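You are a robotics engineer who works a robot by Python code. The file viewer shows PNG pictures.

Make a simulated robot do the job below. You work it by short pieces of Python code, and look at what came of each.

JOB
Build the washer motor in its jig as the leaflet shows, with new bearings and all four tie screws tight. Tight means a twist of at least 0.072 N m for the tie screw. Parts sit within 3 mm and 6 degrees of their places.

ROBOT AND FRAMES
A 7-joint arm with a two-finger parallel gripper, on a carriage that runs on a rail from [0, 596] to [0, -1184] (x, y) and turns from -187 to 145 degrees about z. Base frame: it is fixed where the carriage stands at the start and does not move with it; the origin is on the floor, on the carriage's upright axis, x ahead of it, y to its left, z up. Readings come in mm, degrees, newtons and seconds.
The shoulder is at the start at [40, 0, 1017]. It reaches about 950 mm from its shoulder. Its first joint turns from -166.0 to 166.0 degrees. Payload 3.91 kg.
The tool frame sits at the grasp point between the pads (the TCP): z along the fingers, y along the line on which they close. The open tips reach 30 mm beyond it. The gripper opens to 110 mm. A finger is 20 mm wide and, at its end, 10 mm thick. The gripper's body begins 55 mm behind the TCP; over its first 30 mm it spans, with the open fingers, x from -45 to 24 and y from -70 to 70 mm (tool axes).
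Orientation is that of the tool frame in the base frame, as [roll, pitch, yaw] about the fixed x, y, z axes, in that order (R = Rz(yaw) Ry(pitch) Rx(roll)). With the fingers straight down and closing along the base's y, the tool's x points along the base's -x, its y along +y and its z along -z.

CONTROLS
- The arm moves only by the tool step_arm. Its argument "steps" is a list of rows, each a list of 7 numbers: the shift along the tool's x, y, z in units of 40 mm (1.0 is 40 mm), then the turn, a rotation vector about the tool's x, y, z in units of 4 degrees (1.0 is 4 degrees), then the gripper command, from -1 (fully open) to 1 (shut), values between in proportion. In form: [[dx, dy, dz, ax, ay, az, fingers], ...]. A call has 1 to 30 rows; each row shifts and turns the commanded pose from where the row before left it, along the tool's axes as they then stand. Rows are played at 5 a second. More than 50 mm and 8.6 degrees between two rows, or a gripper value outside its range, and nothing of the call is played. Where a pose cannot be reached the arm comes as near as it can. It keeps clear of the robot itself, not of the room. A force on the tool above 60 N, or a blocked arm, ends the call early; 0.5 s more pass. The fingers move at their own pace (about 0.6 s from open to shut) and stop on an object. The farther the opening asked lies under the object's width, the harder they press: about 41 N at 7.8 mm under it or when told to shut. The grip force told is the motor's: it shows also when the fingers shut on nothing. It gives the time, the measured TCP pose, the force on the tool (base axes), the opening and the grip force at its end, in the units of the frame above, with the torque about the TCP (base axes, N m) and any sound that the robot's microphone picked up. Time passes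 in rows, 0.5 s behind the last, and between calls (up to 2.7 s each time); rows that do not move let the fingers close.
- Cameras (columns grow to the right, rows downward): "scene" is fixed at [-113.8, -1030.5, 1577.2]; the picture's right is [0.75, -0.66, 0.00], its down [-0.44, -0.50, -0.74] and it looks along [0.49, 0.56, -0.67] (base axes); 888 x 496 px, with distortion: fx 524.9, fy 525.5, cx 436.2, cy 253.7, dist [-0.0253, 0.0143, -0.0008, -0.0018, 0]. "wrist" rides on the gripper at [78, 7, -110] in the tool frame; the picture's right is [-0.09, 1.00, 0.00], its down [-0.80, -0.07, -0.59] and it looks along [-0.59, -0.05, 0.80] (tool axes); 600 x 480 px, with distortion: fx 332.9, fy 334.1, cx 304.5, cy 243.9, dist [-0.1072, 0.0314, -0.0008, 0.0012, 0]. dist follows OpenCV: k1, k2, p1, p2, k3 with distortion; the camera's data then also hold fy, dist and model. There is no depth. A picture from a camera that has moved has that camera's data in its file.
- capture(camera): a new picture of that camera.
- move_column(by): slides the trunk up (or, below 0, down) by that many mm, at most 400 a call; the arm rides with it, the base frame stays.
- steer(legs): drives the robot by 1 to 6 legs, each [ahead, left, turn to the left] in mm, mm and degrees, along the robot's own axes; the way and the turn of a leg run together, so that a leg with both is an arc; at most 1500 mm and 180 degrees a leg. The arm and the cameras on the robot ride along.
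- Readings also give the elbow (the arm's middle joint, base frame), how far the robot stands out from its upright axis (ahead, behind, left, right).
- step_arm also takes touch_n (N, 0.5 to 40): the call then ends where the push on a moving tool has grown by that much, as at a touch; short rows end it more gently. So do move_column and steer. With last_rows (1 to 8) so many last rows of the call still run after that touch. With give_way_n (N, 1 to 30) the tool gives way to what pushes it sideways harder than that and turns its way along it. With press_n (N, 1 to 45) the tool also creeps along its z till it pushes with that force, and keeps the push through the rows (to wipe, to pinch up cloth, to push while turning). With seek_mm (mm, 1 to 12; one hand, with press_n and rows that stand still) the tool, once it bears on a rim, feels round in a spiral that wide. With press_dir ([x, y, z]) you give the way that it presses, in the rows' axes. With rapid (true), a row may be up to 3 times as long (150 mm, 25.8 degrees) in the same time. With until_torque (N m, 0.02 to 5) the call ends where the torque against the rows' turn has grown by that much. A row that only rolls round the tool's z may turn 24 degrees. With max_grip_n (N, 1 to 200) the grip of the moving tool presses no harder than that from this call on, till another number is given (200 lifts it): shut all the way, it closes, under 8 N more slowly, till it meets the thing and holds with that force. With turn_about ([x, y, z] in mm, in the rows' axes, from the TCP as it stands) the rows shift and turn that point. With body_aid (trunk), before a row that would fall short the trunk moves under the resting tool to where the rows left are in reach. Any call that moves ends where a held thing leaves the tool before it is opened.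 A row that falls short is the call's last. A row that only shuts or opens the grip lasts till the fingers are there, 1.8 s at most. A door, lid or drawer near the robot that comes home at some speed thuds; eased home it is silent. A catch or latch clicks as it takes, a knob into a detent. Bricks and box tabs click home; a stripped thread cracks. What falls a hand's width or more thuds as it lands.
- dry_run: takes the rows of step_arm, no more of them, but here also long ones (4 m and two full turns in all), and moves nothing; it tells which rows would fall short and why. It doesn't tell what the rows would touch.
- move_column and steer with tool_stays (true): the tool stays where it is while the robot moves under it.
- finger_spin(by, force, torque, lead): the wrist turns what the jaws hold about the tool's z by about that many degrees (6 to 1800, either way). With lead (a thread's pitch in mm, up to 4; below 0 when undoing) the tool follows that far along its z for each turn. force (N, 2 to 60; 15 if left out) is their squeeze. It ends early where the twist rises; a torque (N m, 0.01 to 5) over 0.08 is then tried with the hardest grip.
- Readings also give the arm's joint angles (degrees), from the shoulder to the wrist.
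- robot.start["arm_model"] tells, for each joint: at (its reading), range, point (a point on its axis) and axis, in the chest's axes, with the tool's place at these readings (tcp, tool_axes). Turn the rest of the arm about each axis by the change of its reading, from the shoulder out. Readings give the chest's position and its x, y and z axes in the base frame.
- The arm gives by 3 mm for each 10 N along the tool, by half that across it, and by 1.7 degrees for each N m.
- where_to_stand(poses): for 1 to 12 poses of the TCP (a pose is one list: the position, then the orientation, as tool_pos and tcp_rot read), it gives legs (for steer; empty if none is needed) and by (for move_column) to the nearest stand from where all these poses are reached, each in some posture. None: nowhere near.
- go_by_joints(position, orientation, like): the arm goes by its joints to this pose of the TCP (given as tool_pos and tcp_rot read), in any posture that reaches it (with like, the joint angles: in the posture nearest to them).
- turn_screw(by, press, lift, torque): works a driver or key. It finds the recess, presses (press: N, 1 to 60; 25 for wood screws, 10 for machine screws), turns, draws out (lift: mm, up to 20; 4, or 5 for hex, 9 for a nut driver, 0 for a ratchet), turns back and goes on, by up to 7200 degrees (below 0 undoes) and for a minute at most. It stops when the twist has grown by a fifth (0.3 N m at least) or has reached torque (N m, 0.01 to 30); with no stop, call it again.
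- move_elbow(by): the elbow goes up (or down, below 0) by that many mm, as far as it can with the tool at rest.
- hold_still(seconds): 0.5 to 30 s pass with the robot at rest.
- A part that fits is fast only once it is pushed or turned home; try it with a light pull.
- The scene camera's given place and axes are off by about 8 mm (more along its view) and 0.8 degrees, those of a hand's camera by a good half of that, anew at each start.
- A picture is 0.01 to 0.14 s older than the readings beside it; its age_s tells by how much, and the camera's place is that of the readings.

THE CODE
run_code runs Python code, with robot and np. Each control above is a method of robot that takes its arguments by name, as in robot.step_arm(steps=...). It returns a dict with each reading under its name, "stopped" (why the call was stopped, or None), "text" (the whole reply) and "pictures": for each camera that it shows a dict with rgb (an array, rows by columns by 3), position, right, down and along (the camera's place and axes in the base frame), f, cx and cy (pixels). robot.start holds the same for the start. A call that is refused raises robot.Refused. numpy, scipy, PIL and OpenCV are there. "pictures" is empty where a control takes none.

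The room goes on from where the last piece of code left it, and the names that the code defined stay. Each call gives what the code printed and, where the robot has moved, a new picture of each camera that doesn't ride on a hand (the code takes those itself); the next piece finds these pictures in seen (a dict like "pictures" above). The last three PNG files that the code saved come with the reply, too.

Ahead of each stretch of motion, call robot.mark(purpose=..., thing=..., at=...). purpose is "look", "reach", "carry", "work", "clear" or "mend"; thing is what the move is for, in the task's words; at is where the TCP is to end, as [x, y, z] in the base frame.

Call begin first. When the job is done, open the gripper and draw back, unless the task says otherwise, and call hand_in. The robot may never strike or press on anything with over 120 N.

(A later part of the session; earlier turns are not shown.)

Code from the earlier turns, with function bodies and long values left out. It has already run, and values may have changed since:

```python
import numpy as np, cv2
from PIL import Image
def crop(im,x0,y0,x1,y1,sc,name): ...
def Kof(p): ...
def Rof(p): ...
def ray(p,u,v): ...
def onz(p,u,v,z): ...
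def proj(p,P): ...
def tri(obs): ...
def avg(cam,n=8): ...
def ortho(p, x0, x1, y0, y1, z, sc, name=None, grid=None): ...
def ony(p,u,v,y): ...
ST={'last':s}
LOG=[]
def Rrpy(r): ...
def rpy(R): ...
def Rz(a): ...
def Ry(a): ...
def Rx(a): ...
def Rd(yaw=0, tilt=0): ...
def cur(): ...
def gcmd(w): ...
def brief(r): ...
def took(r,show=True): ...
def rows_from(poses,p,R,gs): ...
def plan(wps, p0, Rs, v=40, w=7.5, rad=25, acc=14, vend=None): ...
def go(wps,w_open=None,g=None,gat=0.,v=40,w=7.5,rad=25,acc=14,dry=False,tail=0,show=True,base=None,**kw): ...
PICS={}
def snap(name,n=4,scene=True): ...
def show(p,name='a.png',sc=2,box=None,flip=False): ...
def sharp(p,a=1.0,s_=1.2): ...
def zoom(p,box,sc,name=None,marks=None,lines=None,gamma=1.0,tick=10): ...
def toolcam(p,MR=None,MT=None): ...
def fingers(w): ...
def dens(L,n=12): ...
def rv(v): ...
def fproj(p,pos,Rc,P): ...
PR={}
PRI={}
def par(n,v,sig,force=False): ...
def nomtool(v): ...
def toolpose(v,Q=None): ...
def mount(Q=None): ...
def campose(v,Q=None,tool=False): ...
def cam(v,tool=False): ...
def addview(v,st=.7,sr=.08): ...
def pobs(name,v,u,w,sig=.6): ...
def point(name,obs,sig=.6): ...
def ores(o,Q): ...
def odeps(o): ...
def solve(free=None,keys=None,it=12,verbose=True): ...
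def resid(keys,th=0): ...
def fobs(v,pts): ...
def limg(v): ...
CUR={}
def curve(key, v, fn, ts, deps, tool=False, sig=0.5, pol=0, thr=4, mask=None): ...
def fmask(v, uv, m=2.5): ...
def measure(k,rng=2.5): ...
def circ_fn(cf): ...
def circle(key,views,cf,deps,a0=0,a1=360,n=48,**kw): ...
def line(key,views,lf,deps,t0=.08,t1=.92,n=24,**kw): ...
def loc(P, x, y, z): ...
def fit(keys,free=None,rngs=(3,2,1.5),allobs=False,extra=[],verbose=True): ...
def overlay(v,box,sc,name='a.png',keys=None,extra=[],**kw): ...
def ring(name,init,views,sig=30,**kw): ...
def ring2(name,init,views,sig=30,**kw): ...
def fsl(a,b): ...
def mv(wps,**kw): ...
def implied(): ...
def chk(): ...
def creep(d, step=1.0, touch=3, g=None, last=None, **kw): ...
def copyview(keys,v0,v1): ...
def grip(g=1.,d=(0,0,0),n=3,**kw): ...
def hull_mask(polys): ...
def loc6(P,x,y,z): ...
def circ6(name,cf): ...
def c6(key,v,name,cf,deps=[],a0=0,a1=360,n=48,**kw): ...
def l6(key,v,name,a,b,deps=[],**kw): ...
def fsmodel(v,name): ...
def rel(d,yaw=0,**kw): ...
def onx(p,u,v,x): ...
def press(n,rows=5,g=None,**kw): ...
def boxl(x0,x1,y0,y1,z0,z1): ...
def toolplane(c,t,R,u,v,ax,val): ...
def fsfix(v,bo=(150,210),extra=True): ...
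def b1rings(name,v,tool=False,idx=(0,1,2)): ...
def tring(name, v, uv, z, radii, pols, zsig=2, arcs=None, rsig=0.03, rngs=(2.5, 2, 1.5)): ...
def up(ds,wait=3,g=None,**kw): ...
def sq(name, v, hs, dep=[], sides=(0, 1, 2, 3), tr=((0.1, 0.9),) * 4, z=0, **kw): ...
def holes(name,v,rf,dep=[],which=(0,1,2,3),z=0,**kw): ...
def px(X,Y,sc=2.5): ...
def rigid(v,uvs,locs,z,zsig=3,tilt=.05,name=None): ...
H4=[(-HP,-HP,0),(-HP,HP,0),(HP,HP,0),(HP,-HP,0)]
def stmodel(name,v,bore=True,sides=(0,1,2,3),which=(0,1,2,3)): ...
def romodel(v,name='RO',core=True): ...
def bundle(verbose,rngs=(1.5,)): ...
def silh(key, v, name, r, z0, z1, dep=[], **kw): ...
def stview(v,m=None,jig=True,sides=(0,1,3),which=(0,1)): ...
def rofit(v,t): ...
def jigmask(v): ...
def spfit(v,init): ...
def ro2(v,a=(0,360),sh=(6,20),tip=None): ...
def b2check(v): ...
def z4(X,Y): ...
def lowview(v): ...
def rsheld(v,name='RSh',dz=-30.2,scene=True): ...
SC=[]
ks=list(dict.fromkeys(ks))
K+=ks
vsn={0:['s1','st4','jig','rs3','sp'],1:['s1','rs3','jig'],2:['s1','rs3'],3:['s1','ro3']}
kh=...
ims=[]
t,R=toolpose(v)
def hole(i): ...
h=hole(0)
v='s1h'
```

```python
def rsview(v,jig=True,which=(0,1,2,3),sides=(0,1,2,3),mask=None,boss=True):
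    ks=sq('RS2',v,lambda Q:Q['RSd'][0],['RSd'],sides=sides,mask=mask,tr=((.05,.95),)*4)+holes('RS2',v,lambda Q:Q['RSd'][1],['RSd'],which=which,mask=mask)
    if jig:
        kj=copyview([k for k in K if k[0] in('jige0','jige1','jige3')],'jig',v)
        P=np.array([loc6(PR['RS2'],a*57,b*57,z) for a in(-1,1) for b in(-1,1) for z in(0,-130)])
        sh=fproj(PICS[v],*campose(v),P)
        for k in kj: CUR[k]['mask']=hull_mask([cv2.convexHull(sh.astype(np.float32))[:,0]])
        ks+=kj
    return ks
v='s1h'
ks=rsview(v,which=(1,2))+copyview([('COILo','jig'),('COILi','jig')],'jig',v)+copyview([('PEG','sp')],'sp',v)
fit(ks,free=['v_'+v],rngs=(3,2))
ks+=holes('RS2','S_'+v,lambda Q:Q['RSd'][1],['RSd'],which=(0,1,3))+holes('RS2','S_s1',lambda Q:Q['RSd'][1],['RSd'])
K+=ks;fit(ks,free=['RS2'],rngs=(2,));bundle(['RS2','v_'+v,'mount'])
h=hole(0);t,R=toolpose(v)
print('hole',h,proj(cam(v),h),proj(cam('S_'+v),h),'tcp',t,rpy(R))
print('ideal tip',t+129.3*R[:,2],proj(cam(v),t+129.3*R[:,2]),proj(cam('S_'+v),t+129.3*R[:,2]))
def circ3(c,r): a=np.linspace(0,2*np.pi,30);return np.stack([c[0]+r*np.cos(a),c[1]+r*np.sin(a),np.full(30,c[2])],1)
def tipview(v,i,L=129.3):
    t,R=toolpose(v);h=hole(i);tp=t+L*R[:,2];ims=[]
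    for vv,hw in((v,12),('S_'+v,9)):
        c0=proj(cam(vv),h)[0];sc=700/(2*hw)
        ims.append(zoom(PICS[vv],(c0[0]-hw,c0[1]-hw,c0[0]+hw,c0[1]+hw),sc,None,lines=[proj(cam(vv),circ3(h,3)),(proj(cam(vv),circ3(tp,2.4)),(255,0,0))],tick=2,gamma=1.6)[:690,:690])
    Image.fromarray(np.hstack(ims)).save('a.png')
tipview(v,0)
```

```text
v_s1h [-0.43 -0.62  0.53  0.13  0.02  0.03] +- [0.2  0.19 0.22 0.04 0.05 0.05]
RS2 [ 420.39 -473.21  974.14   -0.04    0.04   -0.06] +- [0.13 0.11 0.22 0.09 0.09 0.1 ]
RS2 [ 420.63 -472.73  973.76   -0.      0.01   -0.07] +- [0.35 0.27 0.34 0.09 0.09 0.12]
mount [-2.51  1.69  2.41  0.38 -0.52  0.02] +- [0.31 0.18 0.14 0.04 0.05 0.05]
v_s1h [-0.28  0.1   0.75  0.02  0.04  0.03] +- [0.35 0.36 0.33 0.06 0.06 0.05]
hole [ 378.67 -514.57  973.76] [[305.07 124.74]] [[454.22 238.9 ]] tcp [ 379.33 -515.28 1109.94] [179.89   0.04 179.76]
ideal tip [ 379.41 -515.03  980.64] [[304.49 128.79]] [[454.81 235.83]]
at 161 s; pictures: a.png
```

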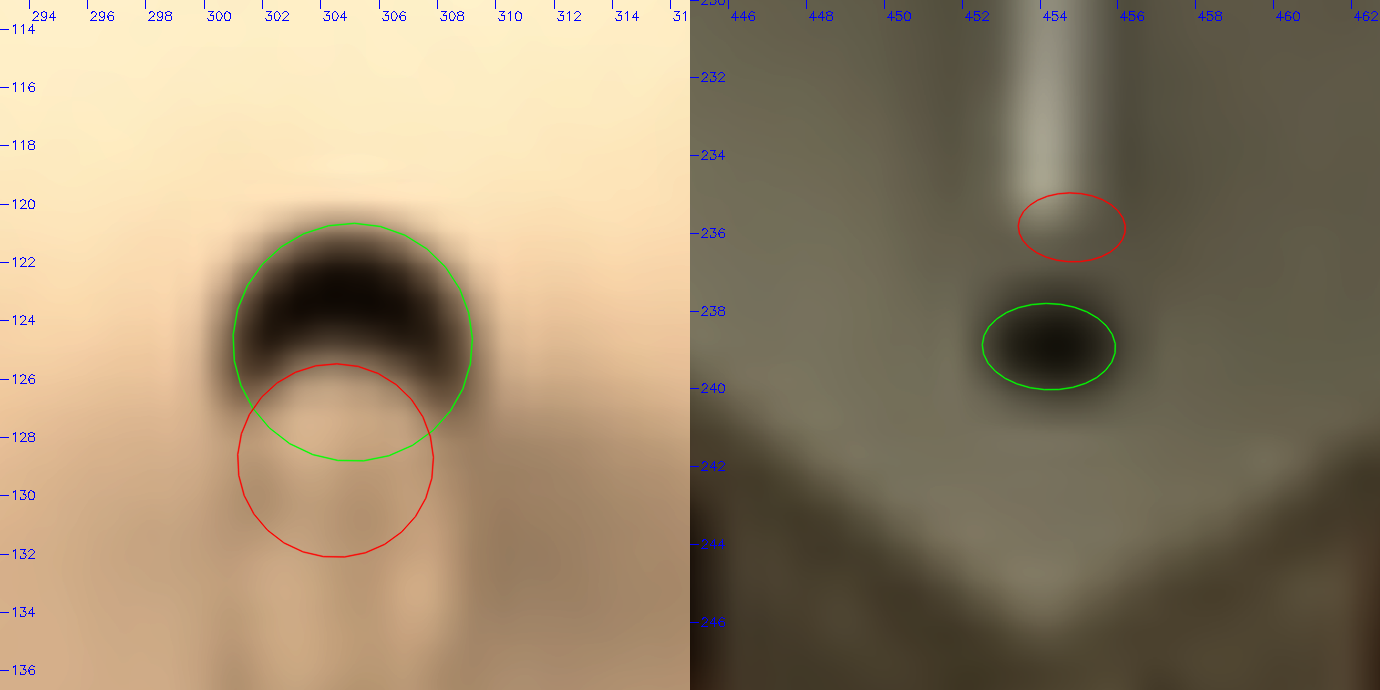

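```python
r=creep([-.2,0,-14],step=1.4,touch=2.5)
if not r['stopped']:
    r=creep([0,0,-76],step=5,touch=3)
if not r['stopped']:
    r=creep([0,0,-16],step=1.3,touch=3)
chk()
v='s1i';snap(v,6);addview(v)
zoom(PICS[v],(200,80,480,300),5,'a.png');zoom(PICS['S_'+v],(410,160,500,280),9,'b.png',gamma=.8)
```

```text
t 163.7 pos [379.1, -515.8, 1096.8] rot [179.9, 0.1, 179.8] F [-0.2, -0.2, 0.2] T [0.0, -0.02, 0.0] w 7.8 gf 41.0 stop None
   > joints allow a turn about the tool's z of: [250.0, -150.0]
t 167.4 pos [377.9, -516.5, 1019.6] rot [179.9, 0.1, 179.8] F [-0.3, 0.2, 0.8] T [0.0, -0.01, 0.01] w 7.8 gf 40.7 stop None
   > joints allow a turn about the tool's z of: [180.0, -150.0]
t 170.6 pos [378.3, -514.2, 1005.2] rot [179.9, 0.1, 179.8] F [-0.1, 1.1, -1.0] T [0.04, 0.0, -0.02] w 7.8 gf 40.9 stop stopped in row 13: the force on the tool changed by as much as was asked; the commanded pose now lies on the row's line, as far along as the tool got
   > joints allow a turn about the tool's z of: [180.0, -150.0]
   > stopped in row 13: the force on the tool changed by as much as was asked; the commanded pose now lies on the row's line, as far along as the tool got
  cmd [ 378.34 -515.19 1022.  ] pic-cmd [  0.18   0.81 -17.25] rot [ 0.2  -0.13 -0.2 ] read-cmd [ -0.04   0.99 -16.8 ]
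at 171 s; pictures: scene, a.png, b.png
```

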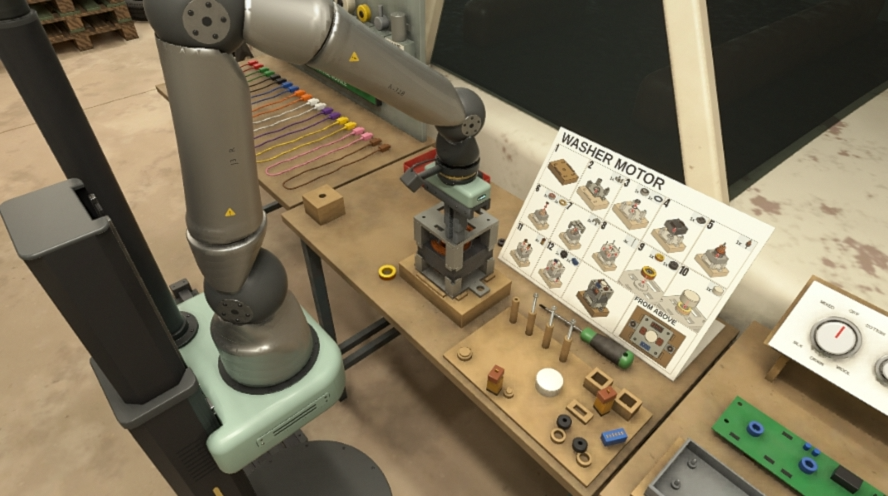

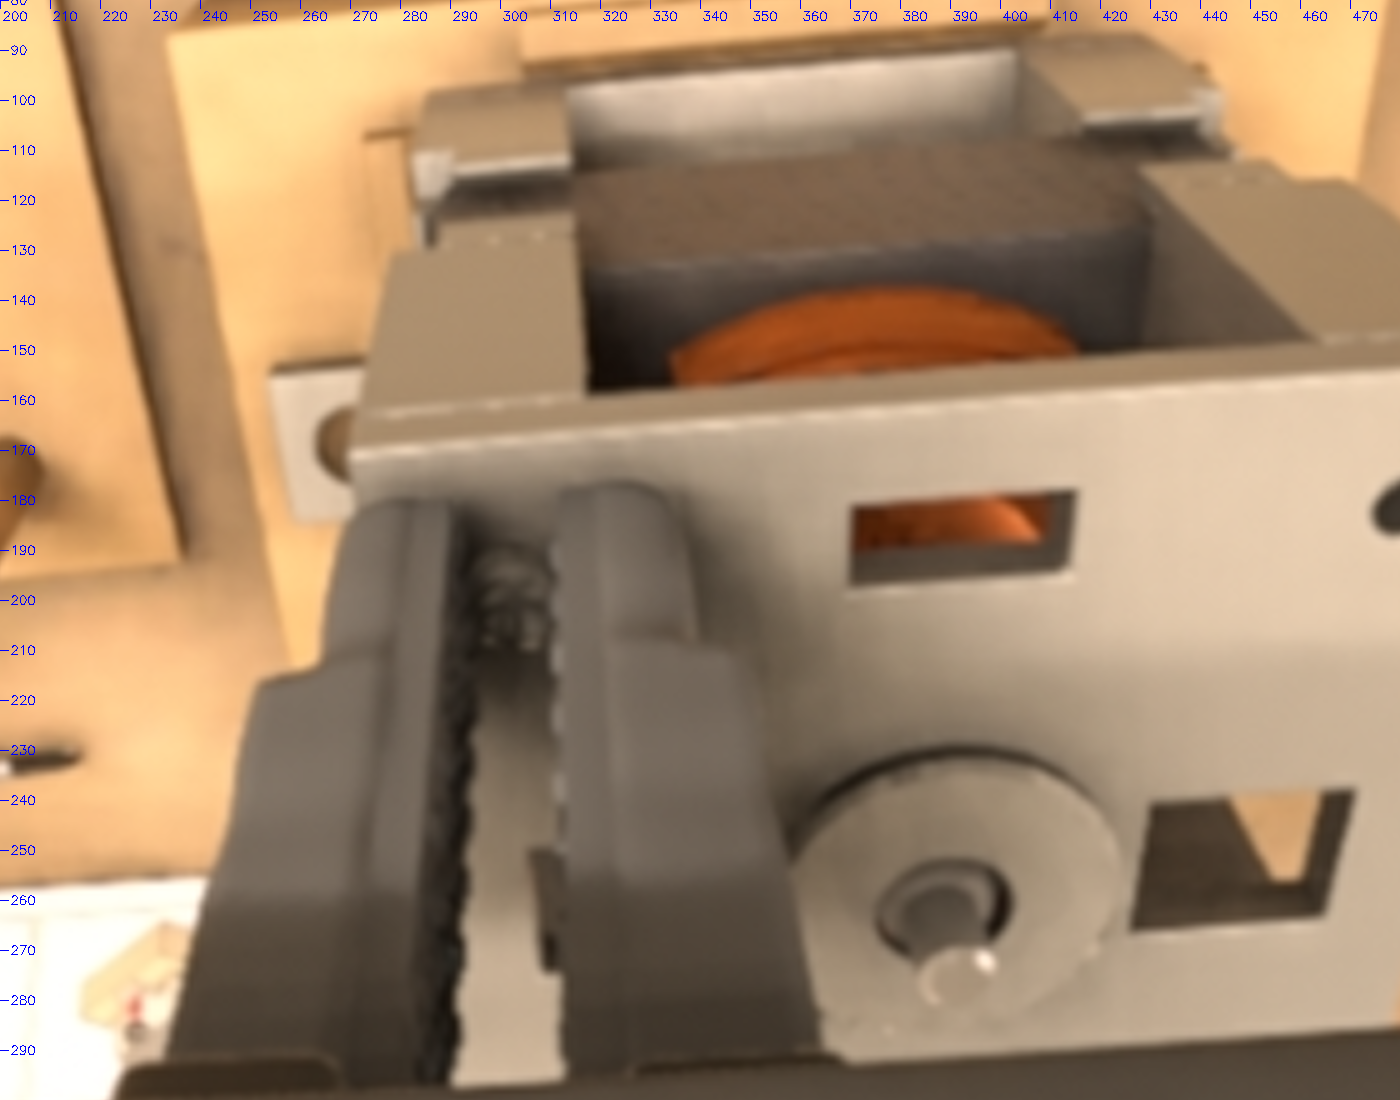

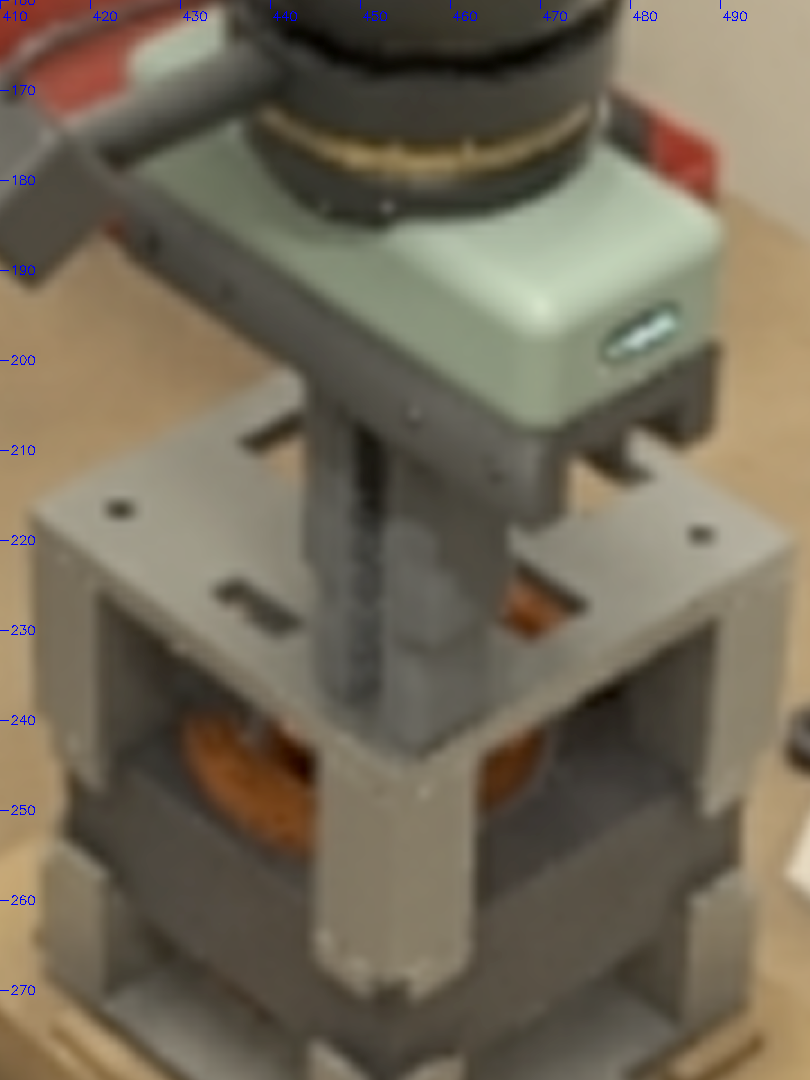

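```python
ks=rsview(v,which=(1,),sides=(0,3));fit(ks,free=['v_'+v],rngs=(3,2,1.5))
t,R=toolpose(v);print(t,rpy(R),'tips',t+30*R[:,2],hole(0))
robot.mark(purpose="work",thing="tie screw 1",at=[378.6,-514.6,1004])
r=took(robot.finger_spin(by=1440,force=25,torque=.10,lead=.4));print(r['text'])
v='s1j';snap(v,6);addview(v)
zoom(PICS[v],(220,130,400,260),8,'a.png',gamma=.7)
```

```text
v_s1i [ 0.61 -0.47  0.39 -0.04  0.06 -0.  ] +- [0.14 0.18 0.23 0.05 0.05 0.06]
[ 379.13 -514.84 1005.13] [179.84   0.07 179.8 ] tips [ 379.16 -514.75  975.13] [ 378.67 -514.57  973.76]
t 235.2 pos [378.8, -514.7, 1004.2] rot [-179.8, -0.1, 18.5] F [0.2, -0.9, -0.8] T [0.0, -0.01, 0.01] w 15.1 gf 0.1 stop None
   > mean force: [-0.1, 0.21, 0.05]
   > fingers rolled: 1240.0
   > strokes: 8
time: 235.2
tool_pos: [378.8, -514.7, 1004.2]
tcp_rot: [-179.8, -0.1, 18.5]
wrist_force: [0.2, -0.9, -0.8]
mean force: [-0.1, 0.21, 0.05]
ft_torque: [0.0, -0.01, 0.01]
grip_width: 15.1
grasp_force: 0.1
joint angles: [11.6, 0.7, -2.8, 127.3, 0.3, 52.0, 147.1]
elbow: [82.2, -442.4, 1402.9]
trunk travel left (down, up): [-466.0, 124.0]
robot x, y, heading: [-3.5, -430.5, -0.0]
stands out: [479.0, 209.0, 1237.0, 964.0]
chest position: [-0.5, -430.4, 1021.4]
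chest axes: [[1.0, 0.0042, 0.0], [-0.0042, 1.0, 0.0], [0.0, 0.0, 1.0]]
fingers rolled: 1240.0
strokes: 8
at 235 s; pictures: scene, a.png
```

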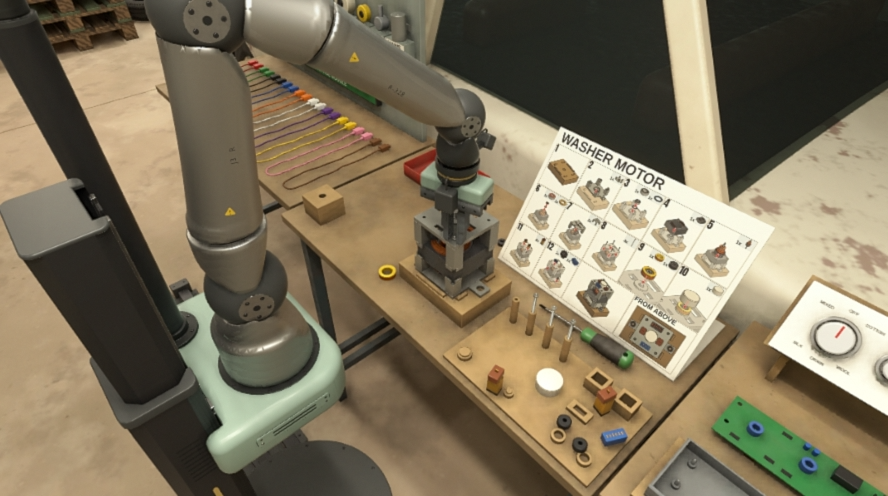

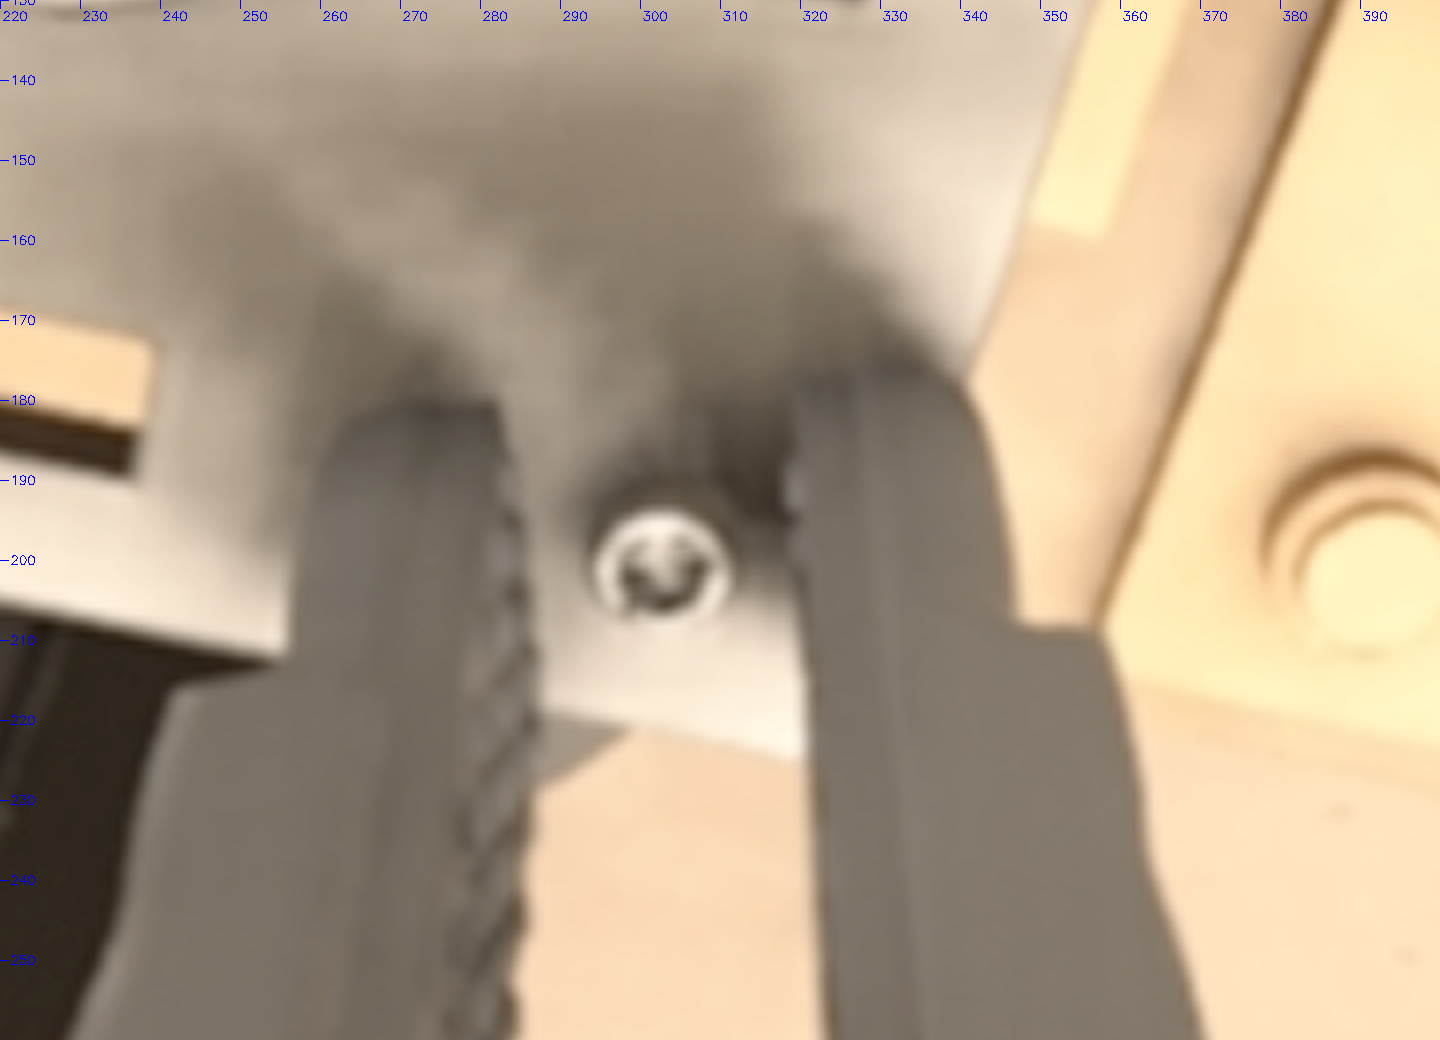

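```python
ks=rsview(v,jig=False,which=(1,3),sides=(0,3))+copyview([('PEG','sp')],'sp',v)
fit(ks,free=['v_'+v],rngs=(3,2,1.5));K+=ks
bundle(['mount','RS2','v_'+v])
t,R=toolpose(v);h=hole(0);print(t,rpy(R),'tips',t+30*R[:,2],h)
def headtop(v,uv,i):
    o,d=ray(cam(v),*uv);h=hole(i);s_=((h[:2]-o[:2])@d[:2])/(d[:2]@d[:2]);X=o+s_*d;return X-h
print(headtop(v,(302.7,201.2),0))
show(PICS[v],'a.png',2.5,(0,0,600,330))
zoom(PICS[v],(280,180,325,220),24,'b.png',gamma=.6,lines=[proj(cam(v),circ3(h+[0,0,z],r_)) for z,r_ in((0,4.45),(3.5,3.6))],tick=5)
print([l for l in LOG[-1].keys()])
```

```text
v_s1j [-0.57  1.84  0.86 -0.01  0.06 -0.02] +- [0.17 0.09 0.19 0.06 0.07 0.06]
RS2 [ 420.63 -473.04  973.82   -0.01   -0.01   -0.08] +- [0.27 0.23 0.29 0.09 0.09 0.1 ]
mount [-2.51  1.51  2.41  0.38 -0.54  0.01] +- [0.27 0.17 0.14 0.03 0.04 0.05]
v_s1j [-0.49  1.48  0.74  0.01  0.04 -0.  ] +- [0.44 0.31 0.32 0.07 0.07 0.07]
[ 378.56 -514.62 1003.91] [-179.91   -0.14   18.7 ] tips [ 378.62 -514.55  973.91] [ 378.67 -514.88  973.81]
[-0.1   0.46  4.63]
['stopped', 'text', 'time', 'tool_pos', 'tcp_rot', 'wrist_force', 'mean force', 'ft_torque', 'grip_width', 'grasp_force', 'joint angles', 'elbow', 'trunk travel left (down, up)', 'robot x, y, heading', 'stands out', 'chest position', 'chest axes', 'fingers rolled', 'strokes']
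at 235 s; pictures: a.png, b.png
```

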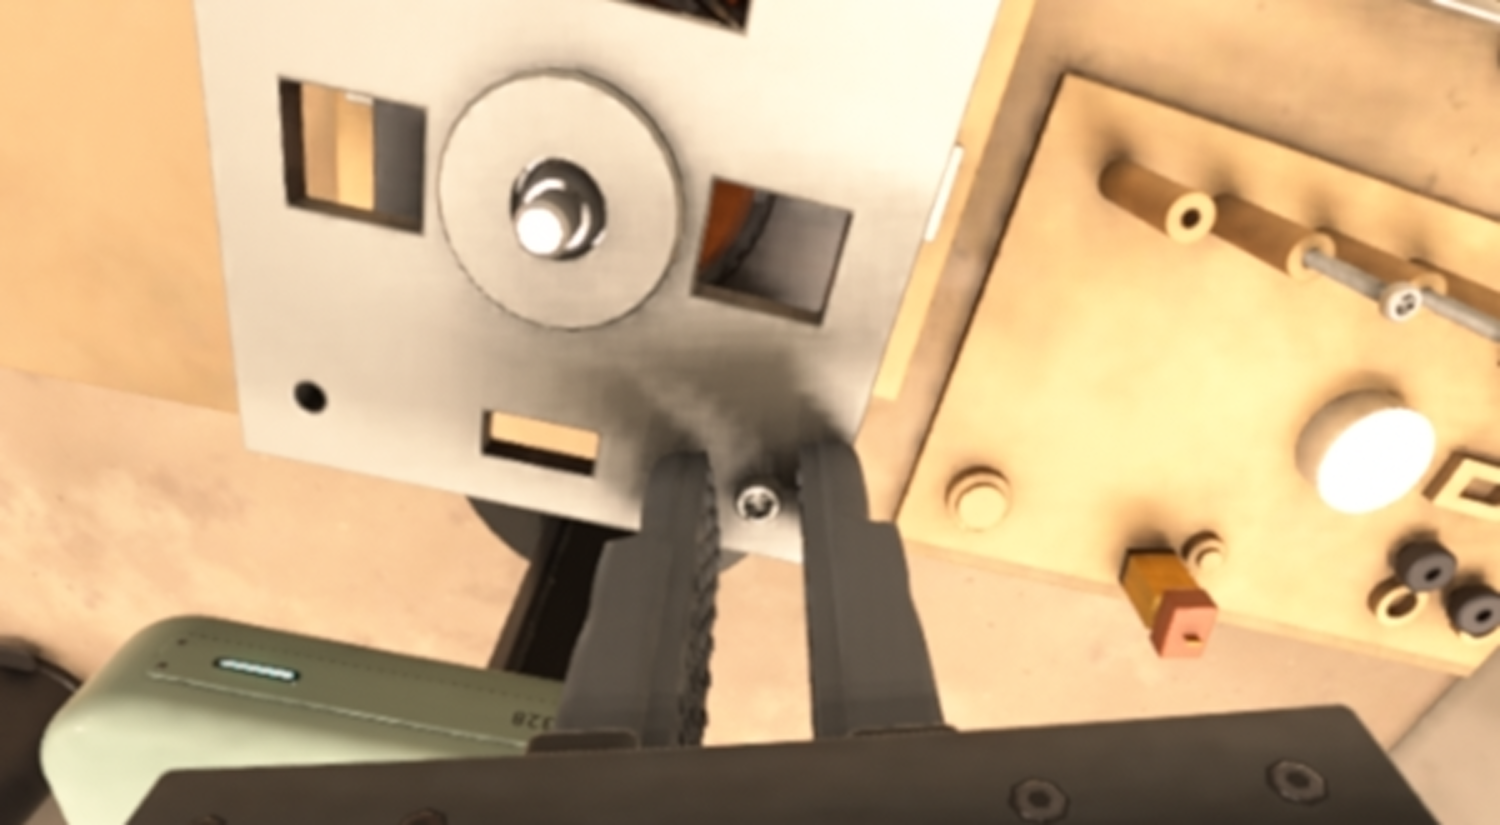

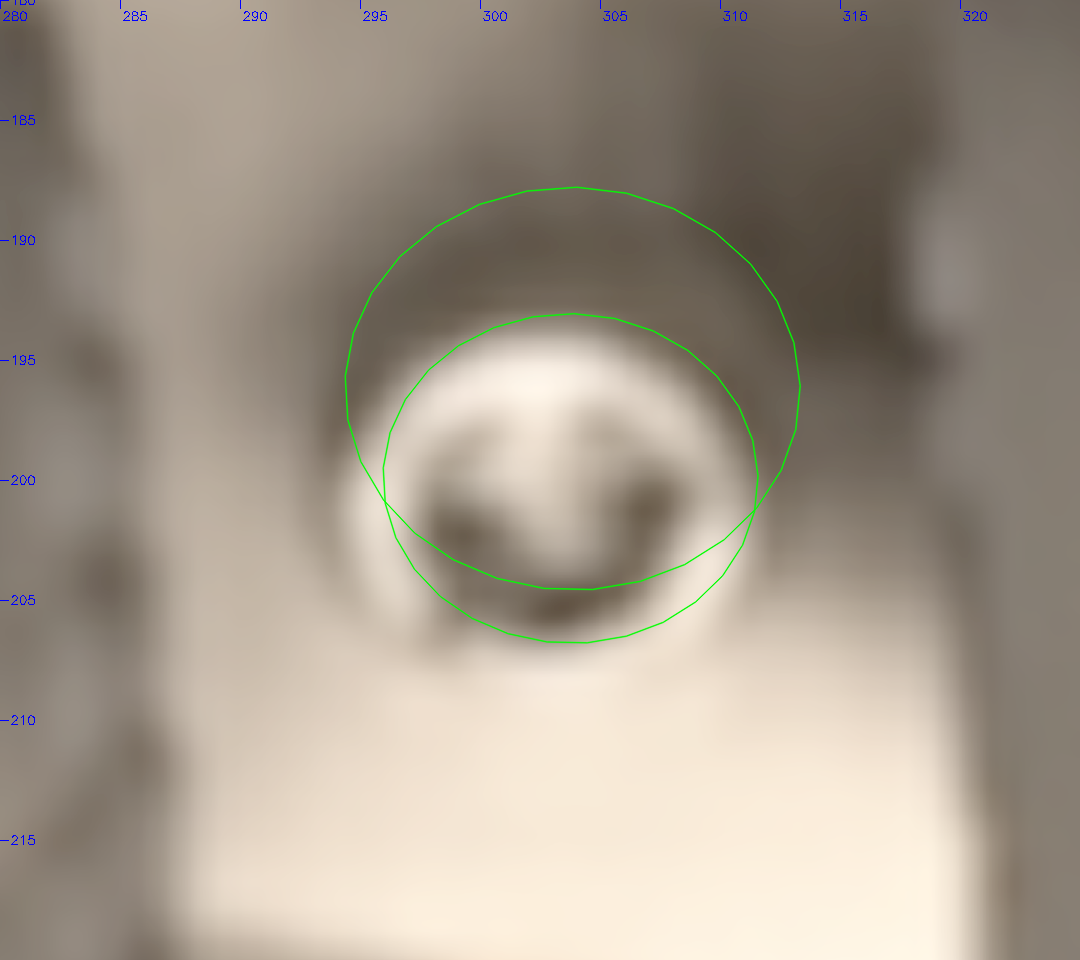

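```python
for l in LOG[-3:]: print(l.get('text'));print('--')
p=snap('t0')
show(p,'a.png',2);show(PICS['S_t0'],'b.png',2)
print(implied(),ST['cmd'],toolpose('s1j'))
```

```text
time: 167.4
tool_pos: [377.9, -516.5, 1019.6]
tcp_rot: [179.9, 0.1, 179.8]
wrist_force: [-0.3, 0.2, 0.8]
ft_torque: [0.0, -0.01, 0.01]
grip_width: 7.8
grasp_force: 40.7
joint angles: [44.2, -0.7, 29.5, 125.9, 0.5, 54.7, -14.4]
elbow: [72.4, -436.9, 1398.9]
joints allow a turn about the tool's z of: [180.0, -150.0]
trunk travel left (down, up): [-466.0, 124.0]
robot x, y, heading: [-3.5, -430.5, -0.0]
stands out: [431.0, 209.0, 1237.0, 964.0]
chest position: [-0.5, -430.5, 1021.4]
chest axes: [[1.0, 0.0042, 0.0], [-0.0042, 1.0, 0.0], [0.0, 0.0, 1.0]]
--
time: 170.6
tool_pos: [378.3, -514.2, 1005.2]
tcp_rot: [179.9, 0.1, 179.8]
wrist_force: [-0.1, 1.1, -1.0]
ft_torque: [0.04, 0.0, -0.02]
grip_width: 7.8
grasp_force: 40.9
joint angles: [43.8, 0.6, 29.6, 127.2, -0.2, 52.2, -13.5]
elbow: [81.0, -443.7, 1405.2]
joints allow a turn about the tool's z of: [180.0, -150.0]
trunk travel left (down, up): [-466.0, 124.0]
robot x, y, heading: [-3.5, -430.5, -0.0]
stands out: [431.0, 209.0, 1237.0, 964.0]
chest position: [-0.5, -430.4, 1021.4]
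chest axes: [[1.0, 0.0042, 0.0], [-0.0042, 1.0, 0.0], [0.0, 0.0, 1.0]]
stopped in row 13: the force on the tool changed by as much as was asked; the commanded pose now lies on the row's line, as far along as the tool got
--
time: 235.2
tool_pos: [378.8, -514.7, 1004.2]
tcp_rot: [-179.8, -0.1, 18.5]
wrist_force: [0.2, -0.9, -0.8]
mean force: [-0.1, 0.21, 0.05]
ft_torque: [0.0, -0.01, 0.01]
grip_width: 15.1
grasp_force: 0.1
joint angles: [11.6, 0.7, -2.8, 127.3, 0.3, 52.0, 147.1]
elbow: [82.2, -442.4, 1402.9]
trunk travel left (down, up): [-466.0, 124.0]
robot x, y, heading: [-3.5, -430.5, -0.0]
stands out: [479.0, 209.0, 1237.0, 964.0]
chest position: [-0.5, -430.4, 1021.4]
chest axes: [[1.0, 0.0042, 0.0], [-0.0042, 1.0, 0.0], [0.0, 0.0, 1.0]]
fingers rolled: 1240.0
strokes: 8
--
(array([ 379.06, -516.1 , 1003.17]), array([[ 0.95,  0.32,  0.  ],
       [ 0.32, -0.95,  0.  ],
       [ 0.  , -0.  , -1.  ]])) (array([ 378.34, -515.19, 1022.  ]), array([[-1.,  0.,  0.],
       [ 0.,  1.,  0.],
       [ 0.,  0., -1.]])) (array([ 378.56, -514.62, 1003.91]), array([[ 0.95,  0.32,  0.  ],
       [ 0.32, -0.95,  0.  ],
       [ 0.  , -0.  , -1.  ]]))
at 235 s; pictures: a.png, b.png
```

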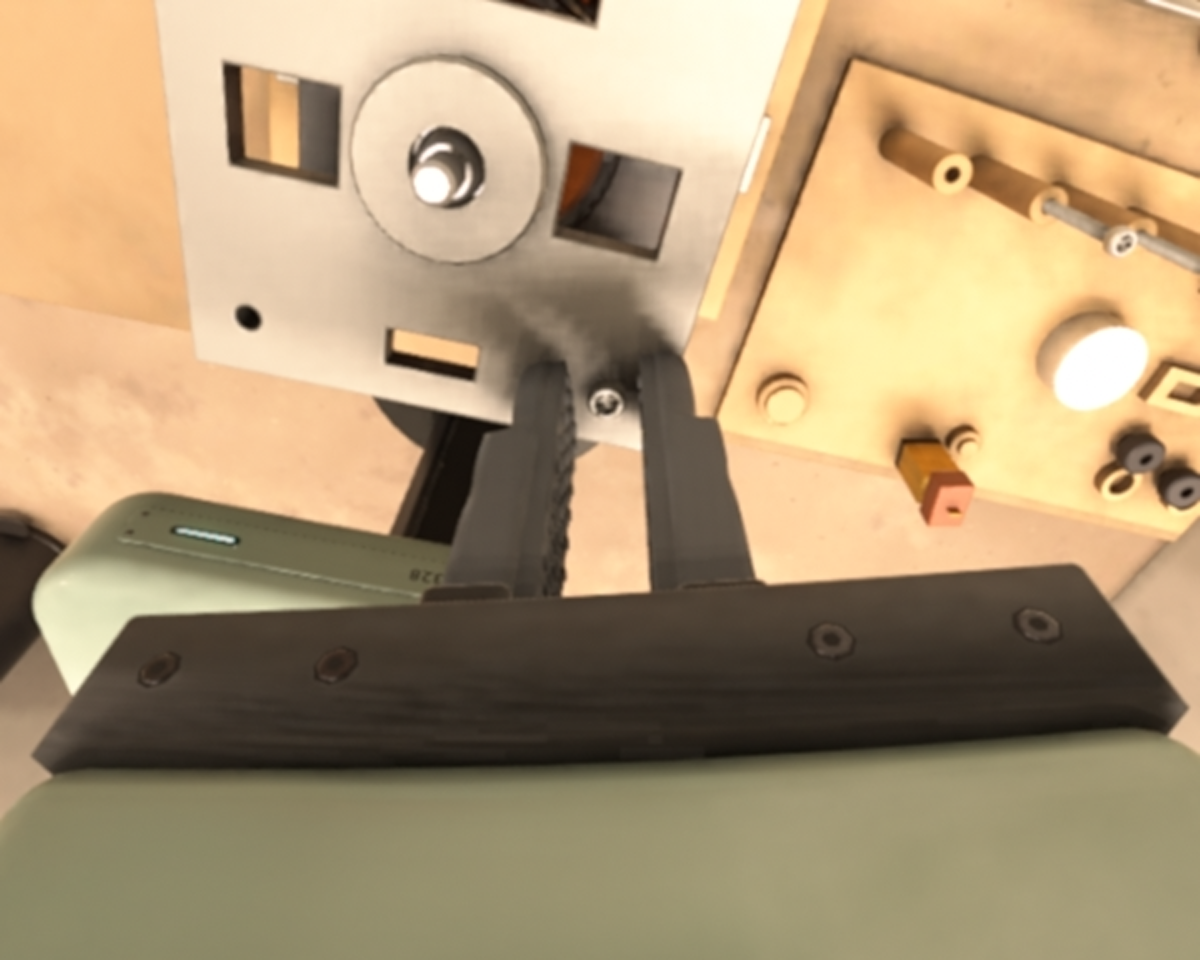

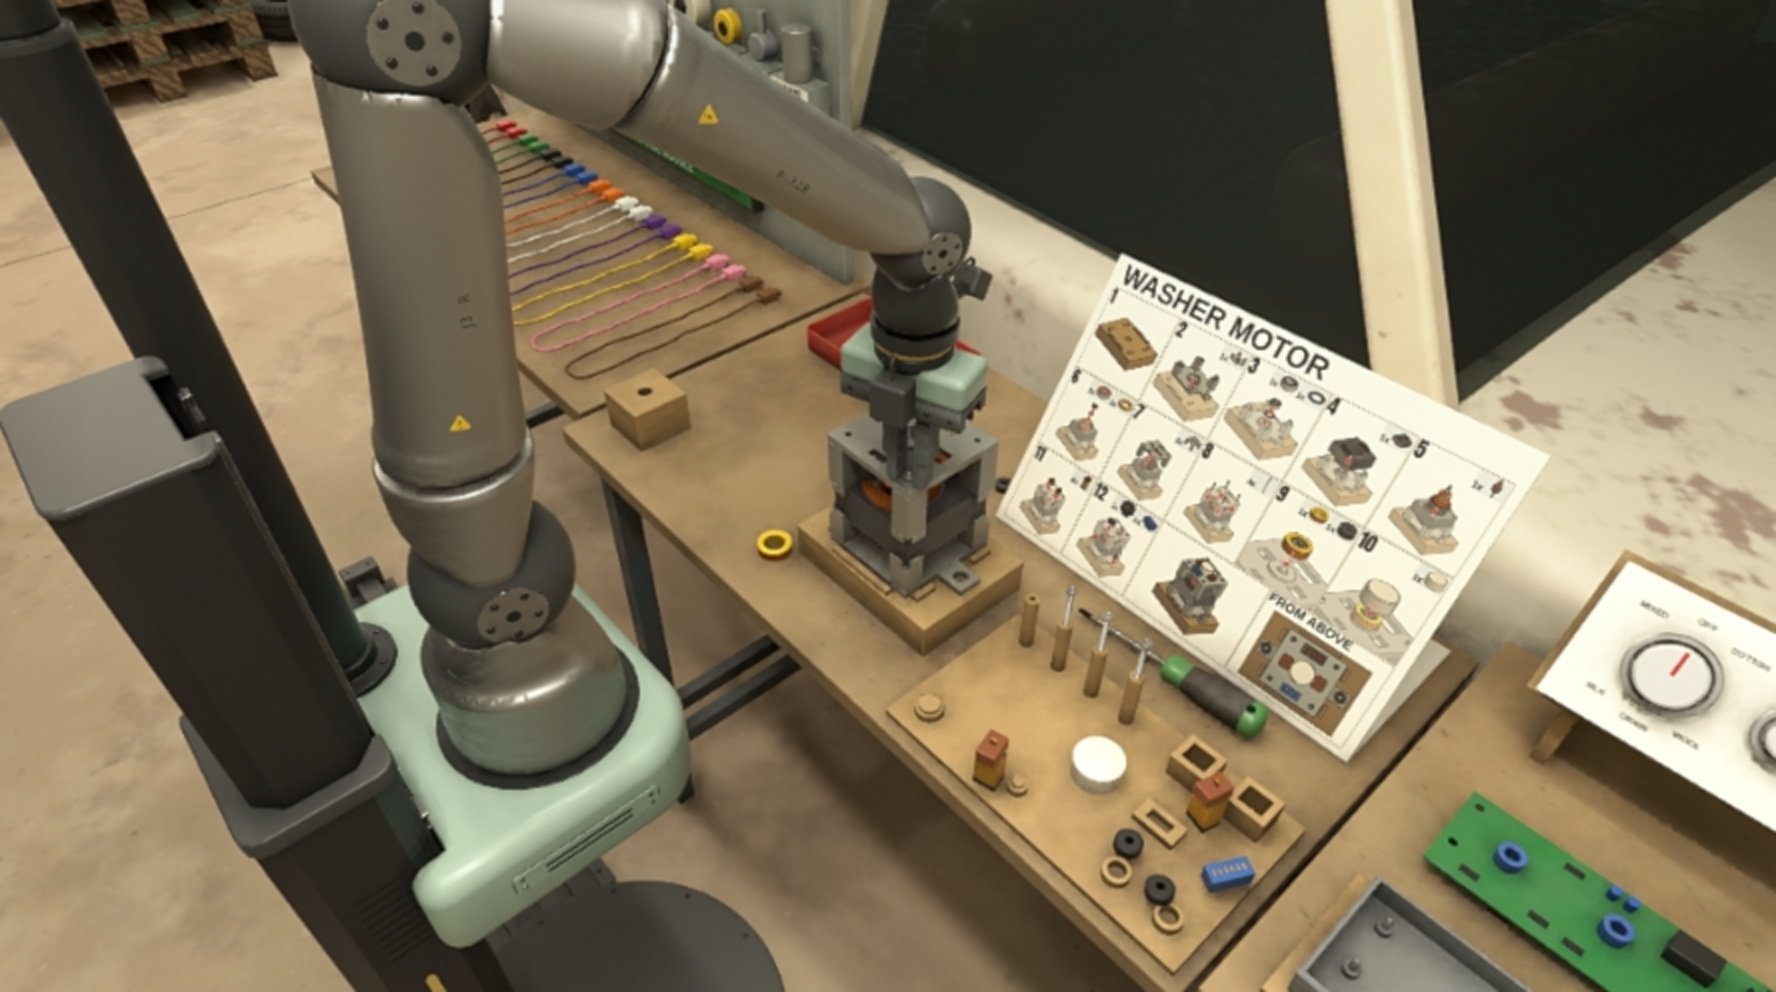

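```python
p=snap('t0',12,scene=False)
zoom(p,(285,183,321,219),24,'a.png',tick=2,gamma=0.8)
print([k for k in PICS if k.startswith('s1') or k.startswith('S_s1')])
```

```text
['s1', 'S_s1', 's1g', 's1h', 'S_s1h', 's1i', 'S_s1i', 's1j', 'S_s1j']
at 235 s; pictures: a.png
```

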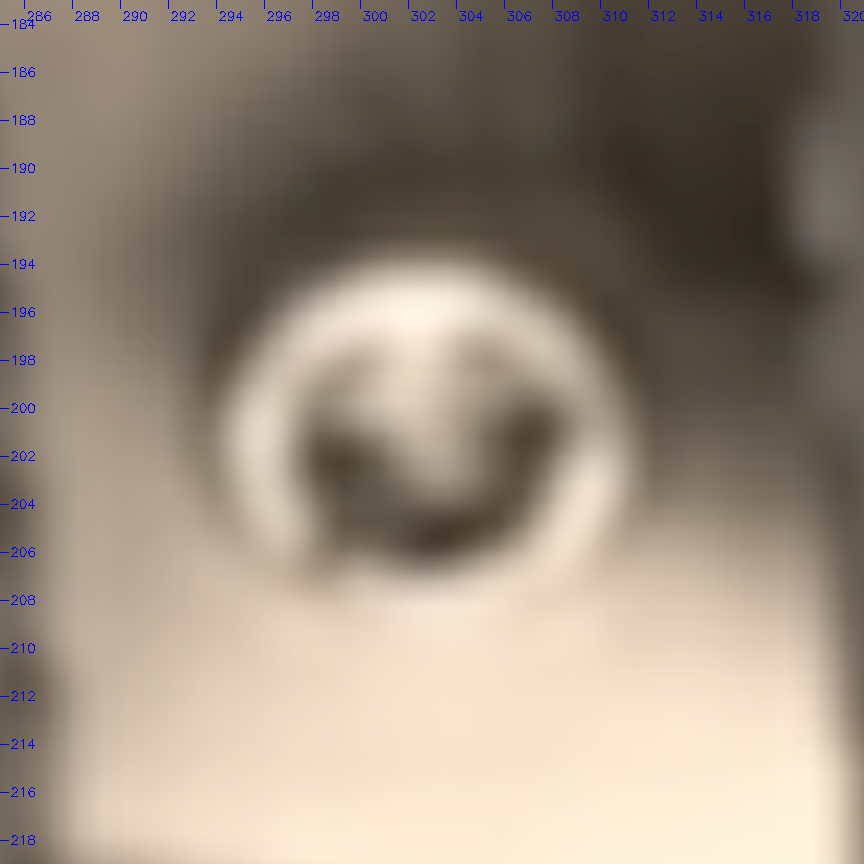

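```python
ST['cmd']=toolpose('s1j');ST['g']=gcmd(15)
robot.mark(purpose='work',thing='tie screw 1',at=[378.7,-514.8,1004.3])
r=took(robot.step_arm(steps=[[0,0,-0.4/40,0,0,0,1.0]]+[[0,0,0,0,0,0,1.0]]*3,max_grip_n=200));ST['g']=1.0
print(r['text'])
r=took(robot.step_arm(steps=[[0,0,0,0,0,0.5,1.0]]*9,until_torque=0.09))
print(r['text'])
```

```text
t 236.4 pos [378.8, -514.7, 1004.2] rot [-179.8, -0.1, 18.5] F [-0.3, -0.6, 0.0] T [0.02, 0.02, 0.02] w 7.6 gf 40.8 stop None
   > mean force: [0.06, 0.0, -0.12]
   > joints allow a turn about the tool's z of: [20.0, -320.0]
time: 236.4
tool_pos: [378.8, -514.7, 1004.2]
tcp_rot: [-179.8, -0.1, 18.5]
wrist_force: [-0.3, -0.6, 0.0]
mean force: [0.06, 0.0, -0.12]
ft_torque: [0.02, 0.02, 0.02]
grip_width: 7.6
grasp_force: 40.8
joint angles: [11.6, 0.7, -2.8, 127.3, 0.3, 52.0, 147.1]
elbow: [82.2, -442.4, 1402.9]
joints allow a turn about the tool's z of: [20.0, -320.0]
trunk travel left (down, up): [-466.0, 124.0]
robot x, y, heading: [-3.5, -430.5, -0.0]
stands out: [479.0, 209.0, 1237.0, 964.0]
chest position: [-0.5, -430.4, 1021.4]
chest axes: [[1.0, 0.0042, 0.0], [-0.0042, 1.0, 0.0], [0.0, 0.0, 1.0]]
t 237.8 pos [378.8, -514.7, 1004.2] rot [-179.8, -0.1, 12.9] F [0.9, 0.6, 0.0] T [0.0, 0.03, -0.02] w 7.6 gf 40.8 stop stopped in row 4: the torque grew by the amount asked; the commanded pose is now the measured one
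   > joints allow a turn about the tool's z of: [20.0, -320.0]
   > stopped in row 4: the torque grew by the amount asked; the commanded pose is now the measured one
time: 237.8
tool_pos: [378.8, -514.7, 1004.2]
tcp_rot: [-179.8, -0.1, 12.9]
wrist_force: [0.9, 0.6, 0.0]
ft_torque: [0.0, 0.03, -0.02]
grip_width: 7.6
grasp_force: 40.8
joint angles: [11.5, 0.6, -2.9, 127.4, 0.3, 52.0, 152.8]
elbow: [81.0, -443.0, 1401.1]
joints allow a turn about the tool's z of: [20.0, -320.0]
trunk travel left (down, up): [-466.0, 124.0]
robot x, y, heading: [-3.5, -430.6, -0.0]
stands out: [480.0, 209.0, 1237.0, 964.0]
chest position: [-0.5, -430.4, 1021.4]
chest axes: [[1.0, 0.0041, 0.0], [-0.0041, 1.0, -0.0001], [0.0, 0.0001, 1.0]]
stopped in row 4: the torque grew by the amount asked; the commanded pose is now the measured one
at 238 s; pictures: scene
```

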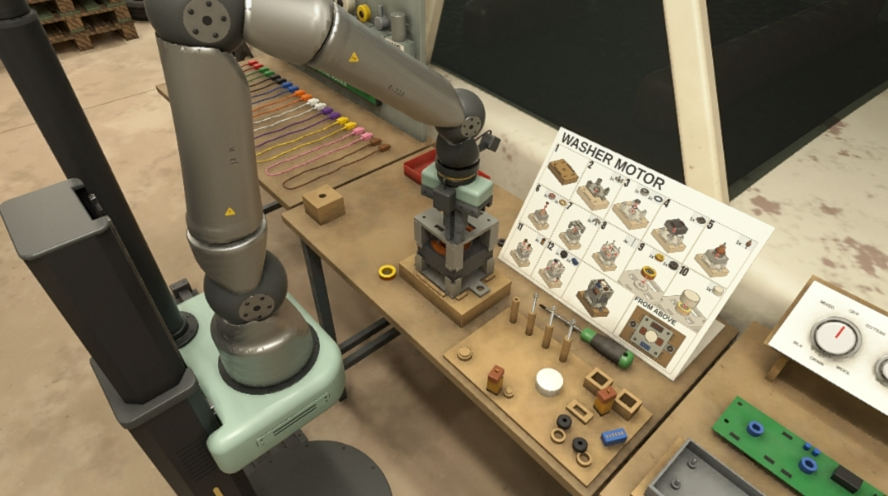

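```python
r=took(robot.step_arm(steps=[[0,0,0,0,0,0.3,1.0]]*10,until_torque=0.11))
print(r['text'])
p=snap('t1',8,scene=False)
zoom(p,(275,173,331,229),16,'a.png',tick=2,gamma=0.8)
```

```text
t 240.8 pos [378.8, -514.7, 1004.2] rot [-179.9, 0.0, 1.0] F [0.4, 0.7, -0.3] T [0.01, -0.01, 0.02] w 7.7 gf 41.1 stop None
   > joints allow a turn about the tool's z of: [0.0, -330.0]
time: 240.8
tool_pos: [378.8, -514.7, 1004.2]
tcp_rot: [-179.9, 0.0, 1.0]
wrist_force: [0.4, 0.7, -0.3]
ft_torque: [0.01, -0.01, 0.02]
grip_width: 7.7
grasp_force: 41.1
joint angles: [11.4, 0.6, -3.0, 127.4, 0.2, 52.0, 164.7]
elbow: [80.8, -438.7, 1401.3]
joints allow a turn about the tool's z of: [0.0, -330.0]
trunk travel left (down, up): [-466.0, 124.0]
robot x, y, heading: [-3.5, -430.5, -0.0]
stands out: [481.0, 209.0, 1237.0, 964.0]
chest position: [-0.5, -430.4, 1021.4]
chest axes: [[1.0, 0.0042, 0.0], [-0.0042, 1.0, 0.0], [0.0, 0.0, 1.0]]
at 241 s; pictures: scene, a.png
```

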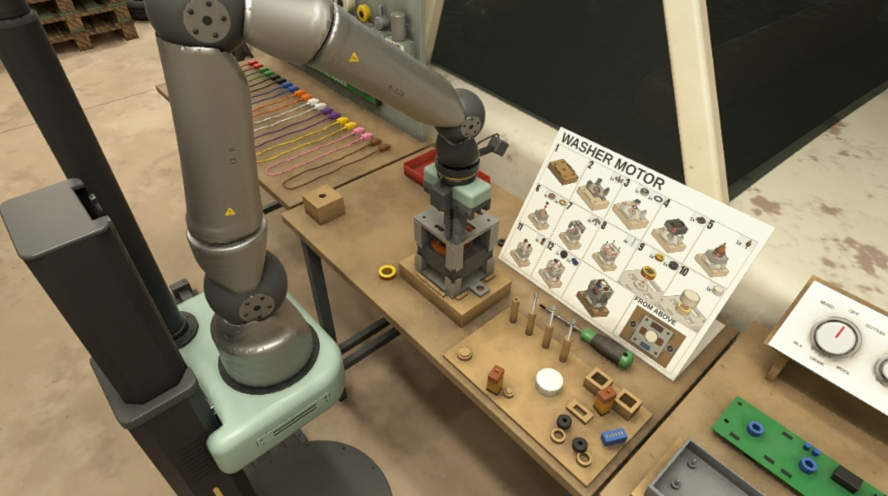

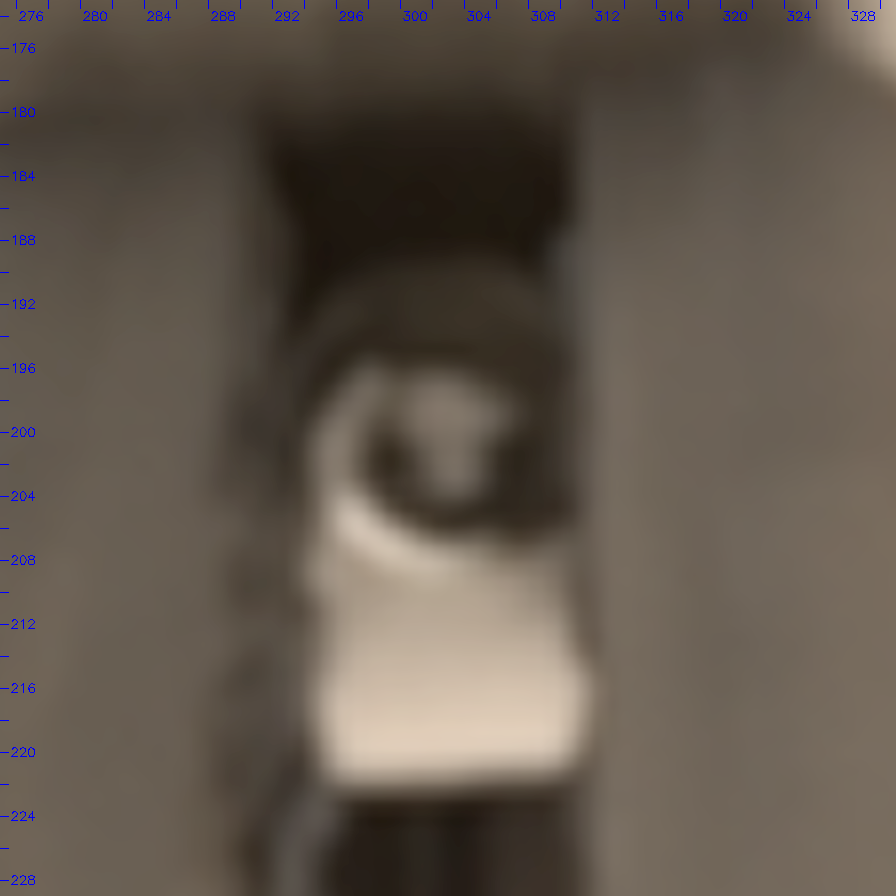

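```python
r=up([0.8,0.8],wait=2)
print(r['mean_force'] if 'mean_force' in r else [k for k in r])
```

```text
t 241.6 pos [378.8, -514.6, 1004.2] rot [-179.9, 0.0, 0.9] F [0.0, 0.4, -6.5] T [-0.02, 0.01, 0.02] w 7.6 gf 41.2 stop None
   > mean force: [0.07, -0.14, -6.01]
   > joints allow a turn about the tool's z of: [0.0, -330.0]
['stopped', 'text', 'time', 'tool_pos', 'tcp_rot', 'wrist_force', 'mean force', 'ft_torque', 'grip_width', 'grasp_force', 'joint angles', 'elbow', "joints allow a turn about the tool's z of", 'trunk travel left (down, up)', 'robot x, y, heading', 'stands out', 'chest position', 'chest axes', 'pictures']
at 242 s; pictures: scene
```

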